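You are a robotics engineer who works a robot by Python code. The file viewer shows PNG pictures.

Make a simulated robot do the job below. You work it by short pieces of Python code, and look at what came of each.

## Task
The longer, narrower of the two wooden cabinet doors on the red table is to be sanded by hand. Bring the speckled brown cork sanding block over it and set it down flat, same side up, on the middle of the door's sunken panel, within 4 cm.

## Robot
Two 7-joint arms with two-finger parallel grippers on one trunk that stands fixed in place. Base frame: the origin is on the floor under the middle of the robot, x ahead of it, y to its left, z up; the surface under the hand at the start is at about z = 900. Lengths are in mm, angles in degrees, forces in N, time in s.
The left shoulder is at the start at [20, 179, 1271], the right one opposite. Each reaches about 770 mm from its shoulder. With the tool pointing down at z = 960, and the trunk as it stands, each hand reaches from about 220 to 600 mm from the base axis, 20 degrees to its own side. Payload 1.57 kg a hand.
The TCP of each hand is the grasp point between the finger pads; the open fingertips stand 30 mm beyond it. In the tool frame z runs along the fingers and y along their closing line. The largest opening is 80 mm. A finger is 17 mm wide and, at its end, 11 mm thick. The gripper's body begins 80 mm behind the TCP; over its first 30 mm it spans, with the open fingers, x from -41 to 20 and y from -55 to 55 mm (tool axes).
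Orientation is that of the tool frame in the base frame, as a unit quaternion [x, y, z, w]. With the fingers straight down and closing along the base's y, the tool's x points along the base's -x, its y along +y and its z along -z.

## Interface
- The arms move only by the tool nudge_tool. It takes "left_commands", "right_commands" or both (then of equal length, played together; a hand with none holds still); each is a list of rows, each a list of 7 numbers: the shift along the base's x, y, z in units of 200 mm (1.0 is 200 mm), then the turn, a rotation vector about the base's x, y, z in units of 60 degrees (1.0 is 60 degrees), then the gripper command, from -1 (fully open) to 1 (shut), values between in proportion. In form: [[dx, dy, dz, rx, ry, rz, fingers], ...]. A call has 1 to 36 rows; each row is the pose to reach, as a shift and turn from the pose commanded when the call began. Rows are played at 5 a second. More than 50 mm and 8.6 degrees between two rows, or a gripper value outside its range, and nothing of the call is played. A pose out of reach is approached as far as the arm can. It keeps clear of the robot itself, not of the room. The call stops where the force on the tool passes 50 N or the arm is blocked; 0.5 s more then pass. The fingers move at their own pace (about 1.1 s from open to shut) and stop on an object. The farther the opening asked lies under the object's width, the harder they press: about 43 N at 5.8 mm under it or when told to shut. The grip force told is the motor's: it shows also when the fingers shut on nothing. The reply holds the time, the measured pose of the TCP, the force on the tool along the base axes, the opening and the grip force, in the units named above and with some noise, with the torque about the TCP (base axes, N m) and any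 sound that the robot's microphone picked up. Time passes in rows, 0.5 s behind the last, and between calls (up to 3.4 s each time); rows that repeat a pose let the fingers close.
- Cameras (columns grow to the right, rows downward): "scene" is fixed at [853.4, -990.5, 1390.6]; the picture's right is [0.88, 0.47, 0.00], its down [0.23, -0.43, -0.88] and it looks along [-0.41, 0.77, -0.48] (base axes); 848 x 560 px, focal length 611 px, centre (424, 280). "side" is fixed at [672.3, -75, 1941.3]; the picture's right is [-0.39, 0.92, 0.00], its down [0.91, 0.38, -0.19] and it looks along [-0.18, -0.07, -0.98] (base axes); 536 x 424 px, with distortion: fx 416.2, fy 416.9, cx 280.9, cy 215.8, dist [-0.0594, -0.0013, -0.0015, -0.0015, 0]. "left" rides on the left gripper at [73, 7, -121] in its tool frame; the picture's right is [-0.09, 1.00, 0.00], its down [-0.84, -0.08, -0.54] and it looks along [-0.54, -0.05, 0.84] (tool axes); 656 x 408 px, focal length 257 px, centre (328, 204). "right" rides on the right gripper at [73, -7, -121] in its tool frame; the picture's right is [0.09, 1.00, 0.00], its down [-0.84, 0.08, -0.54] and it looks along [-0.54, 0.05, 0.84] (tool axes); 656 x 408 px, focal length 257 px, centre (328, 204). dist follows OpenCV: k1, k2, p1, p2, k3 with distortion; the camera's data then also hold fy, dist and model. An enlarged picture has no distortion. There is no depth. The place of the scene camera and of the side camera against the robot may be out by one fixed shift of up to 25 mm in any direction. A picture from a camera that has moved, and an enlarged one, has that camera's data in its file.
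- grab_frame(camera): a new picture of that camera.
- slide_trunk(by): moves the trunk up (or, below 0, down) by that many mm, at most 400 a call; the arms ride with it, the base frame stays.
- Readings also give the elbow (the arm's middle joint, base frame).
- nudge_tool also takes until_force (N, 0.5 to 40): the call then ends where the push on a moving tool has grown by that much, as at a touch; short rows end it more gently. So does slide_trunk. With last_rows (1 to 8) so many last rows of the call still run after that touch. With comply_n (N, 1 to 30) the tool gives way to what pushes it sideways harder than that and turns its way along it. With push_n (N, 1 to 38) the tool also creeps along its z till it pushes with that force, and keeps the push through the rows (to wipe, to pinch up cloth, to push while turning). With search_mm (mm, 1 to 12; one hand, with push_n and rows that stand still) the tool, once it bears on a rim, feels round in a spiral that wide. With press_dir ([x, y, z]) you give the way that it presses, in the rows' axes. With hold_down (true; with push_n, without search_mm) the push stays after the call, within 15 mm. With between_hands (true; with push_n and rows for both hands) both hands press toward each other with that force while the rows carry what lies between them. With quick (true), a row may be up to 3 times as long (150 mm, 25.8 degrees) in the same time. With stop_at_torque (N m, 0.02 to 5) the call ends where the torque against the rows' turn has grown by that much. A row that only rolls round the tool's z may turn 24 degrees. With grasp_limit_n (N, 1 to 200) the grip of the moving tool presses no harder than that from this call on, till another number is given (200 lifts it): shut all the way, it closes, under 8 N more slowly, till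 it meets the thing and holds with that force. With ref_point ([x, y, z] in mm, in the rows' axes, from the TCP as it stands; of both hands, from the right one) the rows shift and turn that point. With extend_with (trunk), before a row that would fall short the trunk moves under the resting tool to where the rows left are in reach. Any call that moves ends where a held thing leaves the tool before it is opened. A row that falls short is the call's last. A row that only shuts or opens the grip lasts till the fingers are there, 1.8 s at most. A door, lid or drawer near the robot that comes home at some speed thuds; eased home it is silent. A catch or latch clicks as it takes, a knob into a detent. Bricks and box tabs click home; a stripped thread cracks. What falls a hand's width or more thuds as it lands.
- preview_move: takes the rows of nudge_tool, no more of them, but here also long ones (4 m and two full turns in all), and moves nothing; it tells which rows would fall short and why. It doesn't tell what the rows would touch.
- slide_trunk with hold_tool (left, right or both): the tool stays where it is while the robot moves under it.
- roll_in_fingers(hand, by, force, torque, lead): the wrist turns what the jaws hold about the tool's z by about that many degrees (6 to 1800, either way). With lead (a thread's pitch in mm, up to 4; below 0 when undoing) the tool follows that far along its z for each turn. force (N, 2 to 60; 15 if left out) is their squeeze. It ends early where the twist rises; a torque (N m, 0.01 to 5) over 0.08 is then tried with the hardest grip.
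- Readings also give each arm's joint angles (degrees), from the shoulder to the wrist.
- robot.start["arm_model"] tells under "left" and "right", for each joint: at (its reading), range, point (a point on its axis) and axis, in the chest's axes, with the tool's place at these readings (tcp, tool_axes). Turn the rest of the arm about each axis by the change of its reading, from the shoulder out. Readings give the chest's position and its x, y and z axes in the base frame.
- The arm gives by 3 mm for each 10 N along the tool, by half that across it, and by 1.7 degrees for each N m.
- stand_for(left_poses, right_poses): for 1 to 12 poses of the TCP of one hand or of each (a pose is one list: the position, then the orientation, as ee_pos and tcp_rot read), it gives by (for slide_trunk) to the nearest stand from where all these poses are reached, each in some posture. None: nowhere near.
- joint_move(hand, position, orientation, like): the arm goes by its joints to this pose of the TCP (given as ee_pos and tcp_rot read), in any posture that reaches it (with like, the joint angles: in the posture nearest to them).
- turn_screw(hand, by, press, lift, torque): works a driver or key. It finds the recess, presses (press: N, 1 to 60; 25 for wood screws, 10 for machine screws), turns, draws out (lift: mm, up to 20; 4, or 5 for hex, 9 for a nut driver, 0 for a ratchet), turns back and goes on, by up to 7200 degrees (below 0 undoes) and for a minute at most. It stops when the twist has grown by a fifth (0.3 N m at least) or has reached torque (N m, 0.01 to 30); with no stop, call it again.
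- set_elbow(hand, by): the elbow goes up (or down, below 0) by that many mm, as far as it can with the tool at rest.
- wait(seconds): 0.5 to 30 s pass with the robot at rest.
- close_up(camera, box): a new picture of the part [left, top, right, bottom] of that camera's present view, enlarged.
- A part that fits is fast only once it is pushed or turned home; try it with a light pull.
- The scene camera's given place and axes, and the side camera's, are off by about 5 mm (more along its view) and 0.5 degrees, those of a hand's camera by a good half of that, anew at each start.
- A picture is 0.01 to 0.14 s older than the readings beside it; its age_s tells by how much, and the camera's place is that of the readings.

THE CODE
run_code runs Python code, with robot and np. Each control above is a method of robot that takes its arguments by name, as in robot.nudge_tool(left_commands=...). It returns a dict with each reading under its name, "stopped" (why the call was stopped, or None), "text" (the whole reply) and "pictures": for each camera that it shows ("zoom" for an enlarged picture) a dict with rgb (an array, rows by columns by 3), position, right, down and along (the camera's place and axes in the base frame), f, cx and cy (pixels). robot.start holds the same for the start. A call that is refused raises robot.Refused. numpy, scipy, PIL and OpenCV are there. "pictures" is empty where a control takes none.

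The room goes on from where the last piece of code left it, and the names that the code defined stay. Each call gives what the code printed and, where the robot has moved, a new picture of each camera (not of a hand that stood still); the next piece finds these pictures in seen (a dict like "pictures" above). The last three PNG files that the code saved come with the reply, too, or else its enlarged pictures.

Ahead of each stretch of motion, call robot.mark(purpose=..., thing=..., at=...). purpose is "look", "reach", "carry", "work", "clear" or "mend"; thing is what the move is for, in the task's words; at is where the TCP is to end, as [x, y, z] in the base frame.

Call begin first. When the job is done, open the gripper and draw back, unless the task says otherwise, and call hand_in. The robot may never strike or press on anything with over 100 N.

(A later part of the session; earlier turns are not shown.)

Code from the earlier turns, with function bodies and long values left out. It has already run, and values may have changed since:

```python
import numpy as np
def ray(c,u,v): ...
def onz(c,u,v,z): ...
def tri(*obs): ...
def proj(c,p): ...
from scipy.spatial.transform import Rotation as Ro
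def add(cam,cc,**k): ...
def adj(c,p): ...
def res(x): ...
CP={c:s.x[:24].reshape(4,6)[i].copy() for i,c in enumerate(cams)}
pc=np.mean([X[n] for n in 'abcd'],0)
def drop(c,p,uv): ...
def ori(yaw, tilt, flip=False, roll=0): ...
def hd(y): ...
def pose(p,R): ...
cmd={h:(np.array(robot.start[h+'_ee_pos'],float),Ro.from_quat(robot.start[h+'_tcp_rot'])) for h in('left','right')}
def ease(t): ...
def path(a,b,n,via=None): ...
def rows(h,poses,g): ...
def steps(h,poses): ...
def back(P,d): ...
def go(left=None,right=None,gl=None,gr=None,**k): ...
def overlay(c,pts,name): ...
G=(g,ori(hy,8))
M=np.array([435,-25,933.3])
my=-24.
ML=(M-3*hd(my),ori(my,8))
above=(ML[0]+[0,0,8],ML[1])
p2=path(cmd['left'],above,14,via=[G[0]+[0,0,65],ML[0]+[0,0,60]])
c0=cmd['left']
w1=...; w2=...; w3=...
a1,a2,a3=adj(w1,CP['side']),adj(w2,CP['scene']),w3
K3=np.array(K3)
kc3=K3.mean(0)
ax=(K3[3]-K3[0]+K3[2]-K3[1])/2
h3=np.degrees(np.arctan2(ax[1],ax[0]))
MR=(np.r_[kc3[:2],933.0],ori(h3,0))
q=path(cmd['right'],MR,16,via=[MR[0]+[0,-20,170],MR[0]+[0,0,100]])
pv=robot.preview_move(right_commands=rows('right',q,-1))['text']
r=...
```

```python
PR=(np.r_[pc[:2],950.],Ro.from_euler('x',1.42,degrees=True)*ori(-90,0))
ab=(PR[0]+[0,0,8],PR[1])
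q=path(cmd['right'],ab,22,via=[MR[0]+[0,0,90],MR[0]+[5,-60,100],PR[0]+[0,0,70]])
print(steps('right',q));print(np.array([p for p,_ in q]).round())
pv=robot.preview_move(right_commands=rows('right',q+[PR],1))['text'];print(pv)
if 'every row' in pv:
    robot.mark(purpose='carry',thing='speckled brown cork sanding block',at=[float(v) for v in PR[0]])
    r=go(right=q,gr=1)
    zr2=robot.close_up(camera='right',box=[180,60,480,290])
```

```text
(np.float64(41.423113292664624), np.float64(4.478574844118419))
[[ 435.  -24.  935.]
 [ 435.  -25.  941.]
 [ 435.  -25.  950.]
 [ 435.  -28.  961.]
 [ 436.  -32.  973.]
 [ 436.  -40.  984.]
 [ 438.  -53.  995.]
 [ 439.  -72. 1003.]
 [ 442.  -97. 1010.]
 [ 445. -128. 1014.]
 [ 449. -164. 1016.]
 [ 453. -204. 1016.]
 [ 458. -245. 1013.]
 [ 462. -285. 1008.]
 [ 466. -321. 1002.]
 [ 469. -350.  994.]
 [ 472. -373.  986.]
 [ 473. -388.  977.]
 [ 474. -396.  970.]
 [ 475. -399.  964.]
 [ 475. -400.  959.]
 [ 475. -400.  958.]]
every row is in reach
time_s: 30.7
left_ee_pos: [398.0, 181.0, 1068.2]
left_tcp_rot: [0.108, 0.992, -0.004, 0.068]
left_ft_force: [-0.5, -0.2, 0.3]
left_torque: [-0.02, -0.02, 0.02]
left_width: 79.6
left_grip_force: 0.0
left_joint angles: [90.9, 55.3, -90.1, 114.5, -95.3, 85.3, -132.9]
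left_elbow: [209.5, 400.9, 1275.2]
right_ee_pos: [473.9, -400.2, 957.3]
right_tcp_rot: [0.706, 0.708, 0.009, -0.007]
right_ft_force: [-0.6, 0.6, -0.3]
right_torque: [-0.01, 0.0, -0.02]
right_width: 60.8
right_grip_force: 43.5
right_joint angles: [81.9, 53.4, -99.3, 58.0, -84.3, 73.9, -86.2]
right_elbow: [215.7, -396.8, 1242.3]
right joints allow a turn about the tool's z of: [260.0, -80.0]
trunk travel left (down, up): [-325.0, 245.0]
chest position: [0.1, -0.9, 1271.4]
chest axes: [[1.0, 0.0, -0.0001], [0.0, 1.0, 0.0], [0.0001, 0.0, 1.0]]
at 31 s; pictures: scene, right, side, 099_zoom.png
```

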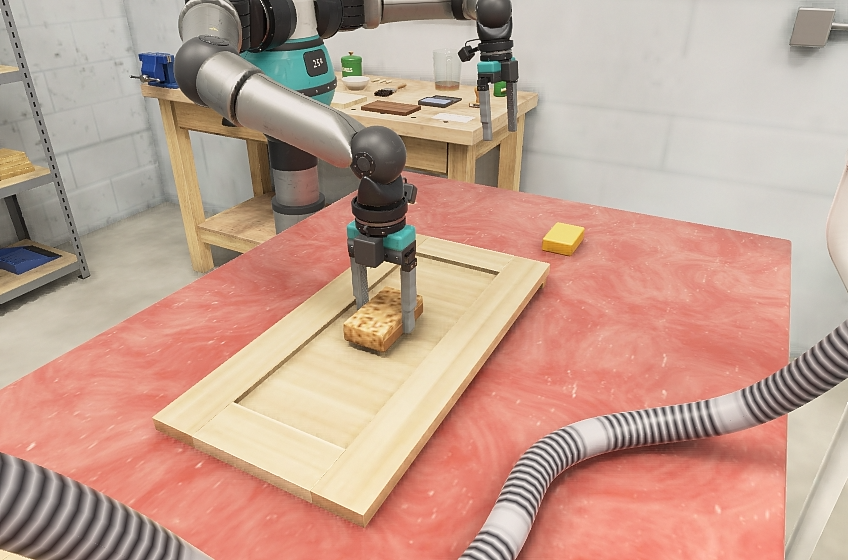

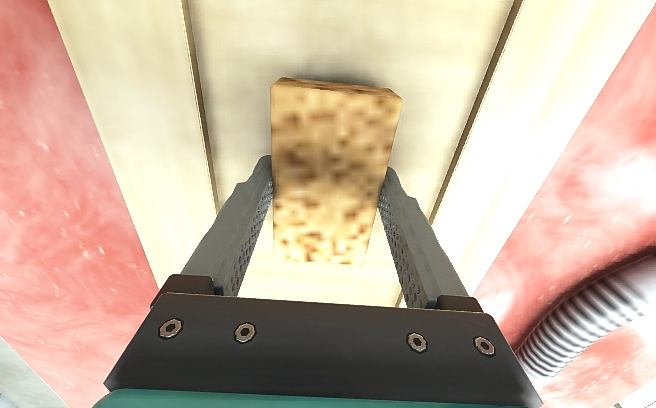

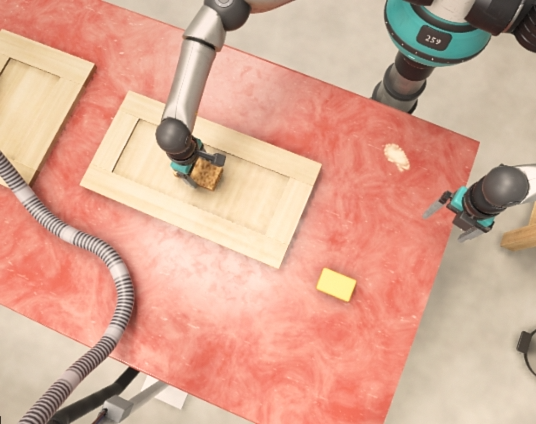

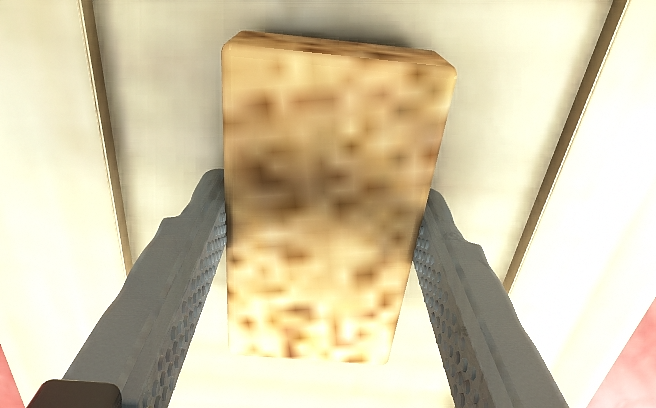

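```python
c0=cmd['right']
r=go(right=[(c0[0]-[0,0,d],c0[1]) for d in (3,5.5,7.5,9,10.5,12,13.5)],gr=1,until_force=4)
zc=robot.close_up(camera='scene',box=[320,275,450,365])
```

```text
time_s: 32.4
left_ee_pos: [397.9, 181.1, 1068.2]
left_tcp_rot: [0.108, 0.992, -0.004, 0.068]
left_ft_force: [0.7, -0.5, -0.1]
left_torque: [-0.01, 0.01, 0.0]
left_width: 79.6
left_grip_force: 0.1
left_joint angles: [90.9, 55.3, -90.1, 114.5, -95.3, 85.3, -132.9]
left_elbow: [209.5, 400.9, 1275.2]
right_ee_pos: [474.0, -400.4, 950.1]
right_tcp_rot: [0.706, 0.708, 0.009, -0.007]
right_ft_force: [-0.5, 0.2, -0.1]
right_torque: [0.08, 0.01, -0.01]
right_width: 60.8
right_grip_force: 43.2
right_joint angles: [82.6, 52.8, -102.7, 57.2, -82.2, 71.8, -86.8]
right_elbow: [216.7, -393.1, 1240.4]
right joints allow a turn about the tool's z of: [260.0, -80.0]
trunk travel left (down, up): [-325.0, 245.0]
chest position: [-0.1, -0.8, 1271.4]
chest axes: [[1.0, 0.0, 0.0001], [0.0, 1.0, -0.0001], [-0.0001, 0.0001, 1.0]]
stopped in row 6 (right hand): the force on the tool changed by as much as was asked; the commanded pose now lies on the row's line, as far along as the tool got
at 32 s; pictures: scene, right, side, 102_zoom.png
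```

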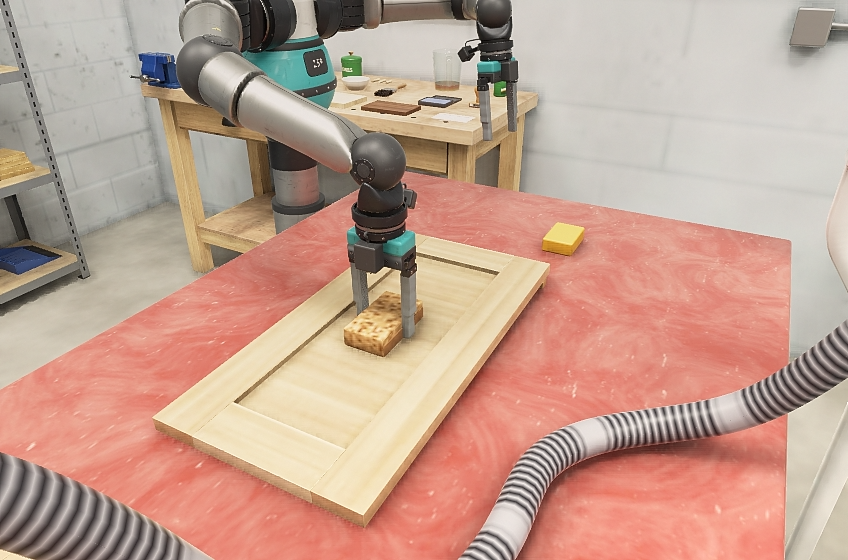

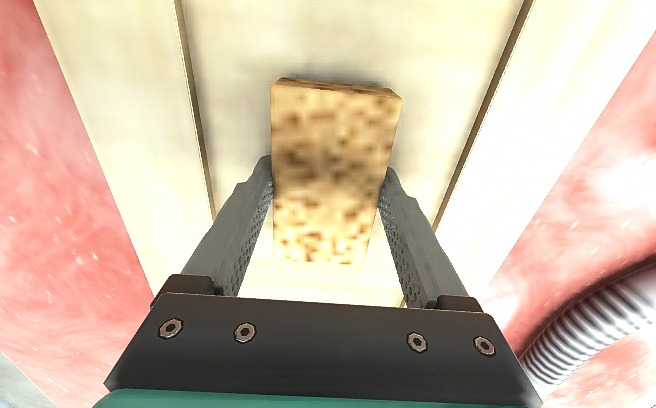

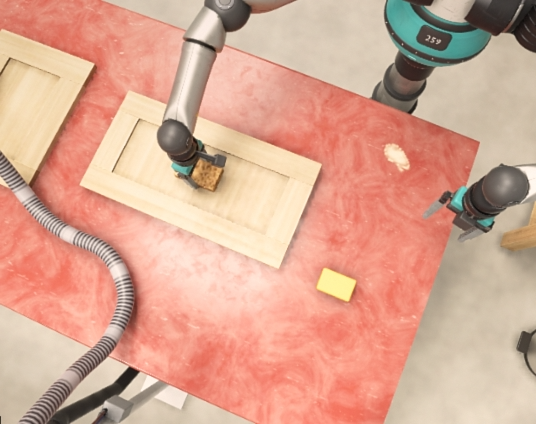

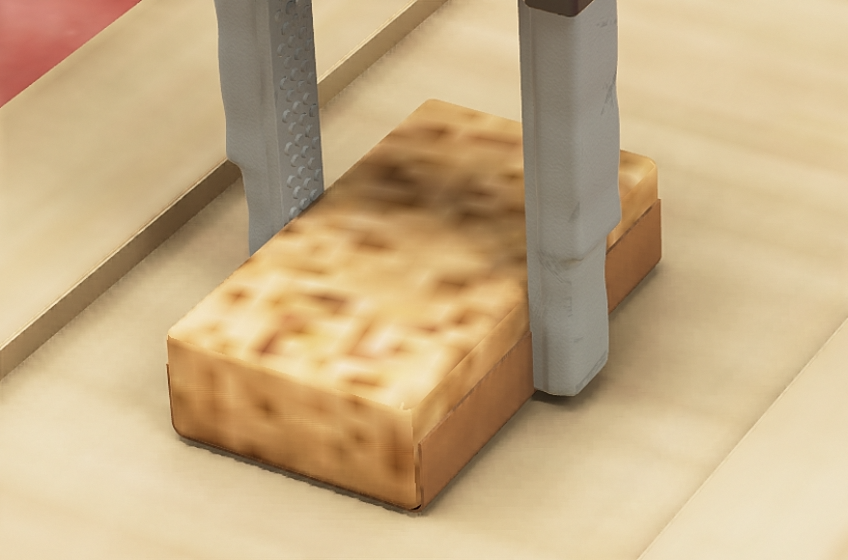

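```python
c0=cmd['right'];E=(c0[0]+[-70,20,160],c0[1])
robot.mark(purpose='clear',thing='speckled brown cork sanding block',at=[float(v) for v in E[0]])
r=go(right=[c0],gr=-1)
if r['right_width']>76:
    r=go(right=path(c0,E,9,via=[c0[0]+[0,0,70],c0[0]+[0,0,130]]),gr=-1)
f1=robot.close_up(camera='side',box=[70,80,330,280])['pictures']['zoom']
f2=robot.close_up(camera='scene',box=[320,275,450,365])['pictures']['zoom']
```

```text
time_s: 32.9
left_ee_pos: [398.0, 181.0, 1068.2]
left_tcp_rot: [0.108, 0.992, -0.004, 0.068]
left_ft_force: [-0.6, -0.2, -1.0]
left_mean force: [-0.01, 0.03, 0.23]
left_torque: [0.0, -0.02, 0.0]
left_width: 79.6
left_grip_force: 0.1
left_joint angles: [90.9, 55.3, -90.1, 114.5, -95.3, 85.3, -132.9]
left_elbow: [209.5, 400.9, 1275.2]
right_ee_pos: [474.0, -400.4, 950.0]
right_tcp_rot: [0.706, 0.708, 0.01, -0.008]
right_ft_force: [0.3, 0.6, -1.5]
right_mean force: [0.15, 0.32, -0.02]
right_torque: [0.01, -0.03, 0.02]
right_width: 79.7
right_grip_force: 0.1
right_joint angles: [82.6, 52.8, -102.7, 57.2, -82.1, 71.8, -86.8]
right_elbow: [216.7, -393.1, 1240.4]
right joints allow a turn about the tool's z of: [260.0, -80.0]
trunk travel left (down, up): [-325.0, 245.0]
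chest position: [0.0, -0.9, 1271.4]
chest axes: [[1.0, 0.0, 0.0], [0.0, 1.0, 0.0], [0.0, 0.0, 1.0]]
time_s: 35.1
left_ee_pos: [398.0, 181.0, 1068.1]
left_tcp_rot: [0.108, 0.992, -0.004, 0.068]
left_ft_force: [0.0, -1.0, -1.0]
left_torque: [0.01, 0.04, -0.01]
left_width: 79.6
left_grip_force: 0.1
left_joint angles: [90.9, 55.3, -90.1, 114.5, -95.3, 85.3, -132.9]
left_elbow: [209.5, 400.9, 1275.2]
right_ee_pos: [402.2, -380.6, 1111.0]
right_tcp_rot: [0.706, 0.708, 0.01, -0.007]
right_ft_force: [-0.1, 0.2, 0.1]
right_torque: [0.0, 0.02, 0.03]
right_width: 79.7
right_grip_force: 0.0
right_joint angles: [102.6, 70.8, -97.1, 89.9, -84.7, 94.3, -71.1]
right_elbow: [139.2, -444.8, 1295.8]
right joints allow a turn about the tool's z of: [240.0, -100.0]
trunk travel left (down, up): [-325.0, 245.0]
chest position: [0.0, -0.8, 1271.4]
chest axes: [[1.0, 0.0, 0.0], [0.0, 1.0, -0.0001], [0.0, 0.0001, 1.0]]
at 35 s; pictures: scene, right, side, 106_zoom.png, 107_zoom.png
```

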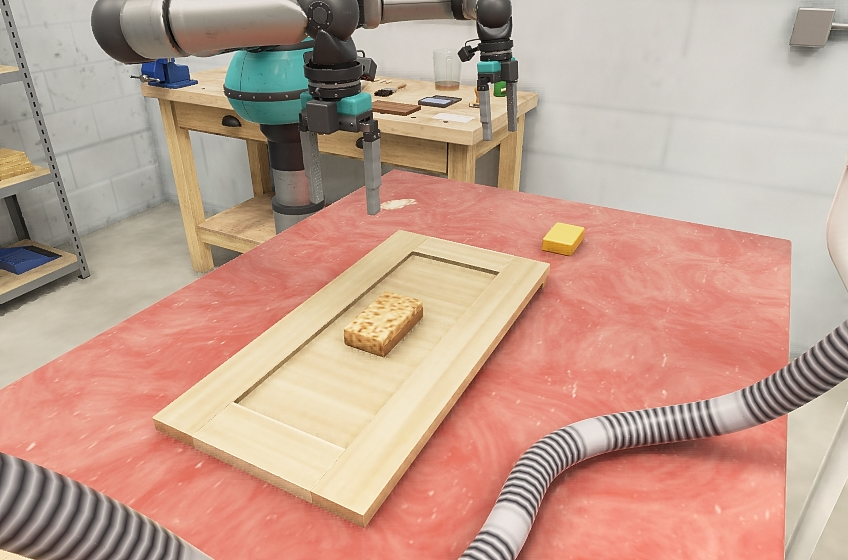

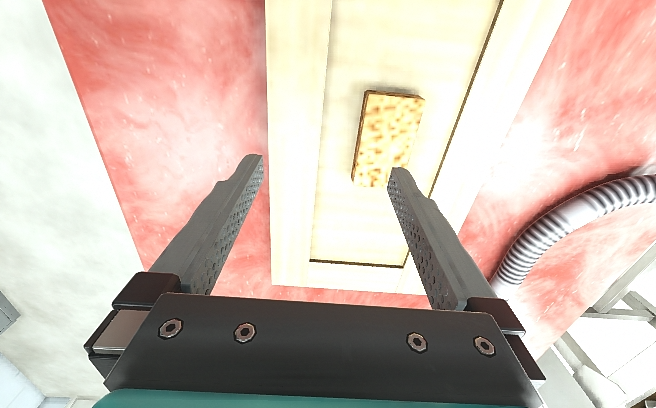

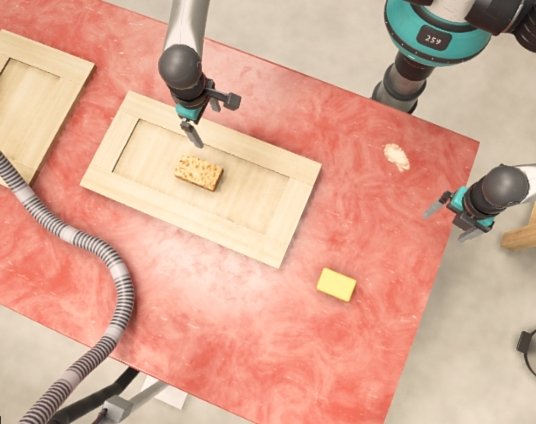

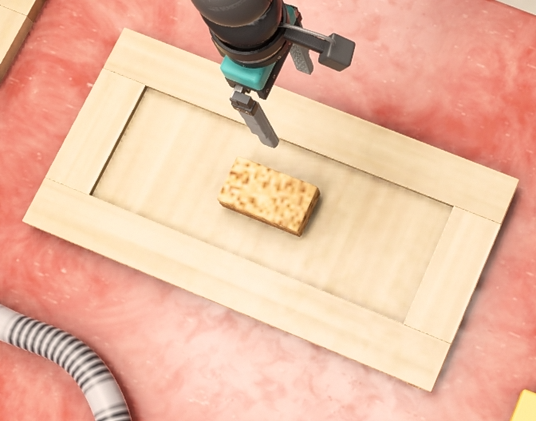

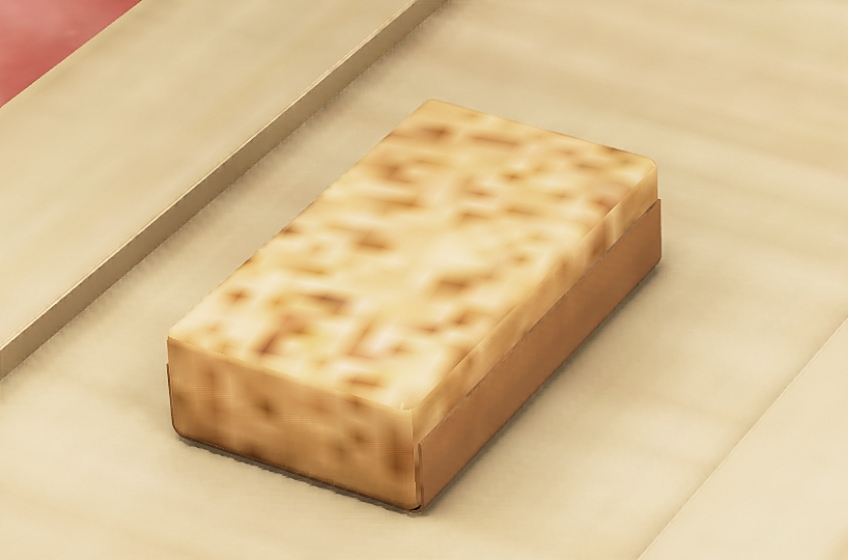

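```python
a1,a2=adj(f1,CP['side']),adj(f2,CP['scene'])
KF=np.array([tri((a1,*u),(a2,*v))[0] for u,v in [((238,156),(168,335)),((319,188),(430,98)),((298,232),(657,160)),((218,198),(410,408))]])
print(KF,KF.mean(0)-pc)
```

```text
[[ 441.8 -455.2  942.8]
 [ 440.8 -345.2  944.5]
 [ 501.5 -345.9  945. ]
 [ 500.9 -454.6  943. ]] [-3.46191072  0.22844486 19.54976859]
at 35 s; pictures: none, as the robot has not moved
```

Request:
hand_in()

```text
Handed in.
```

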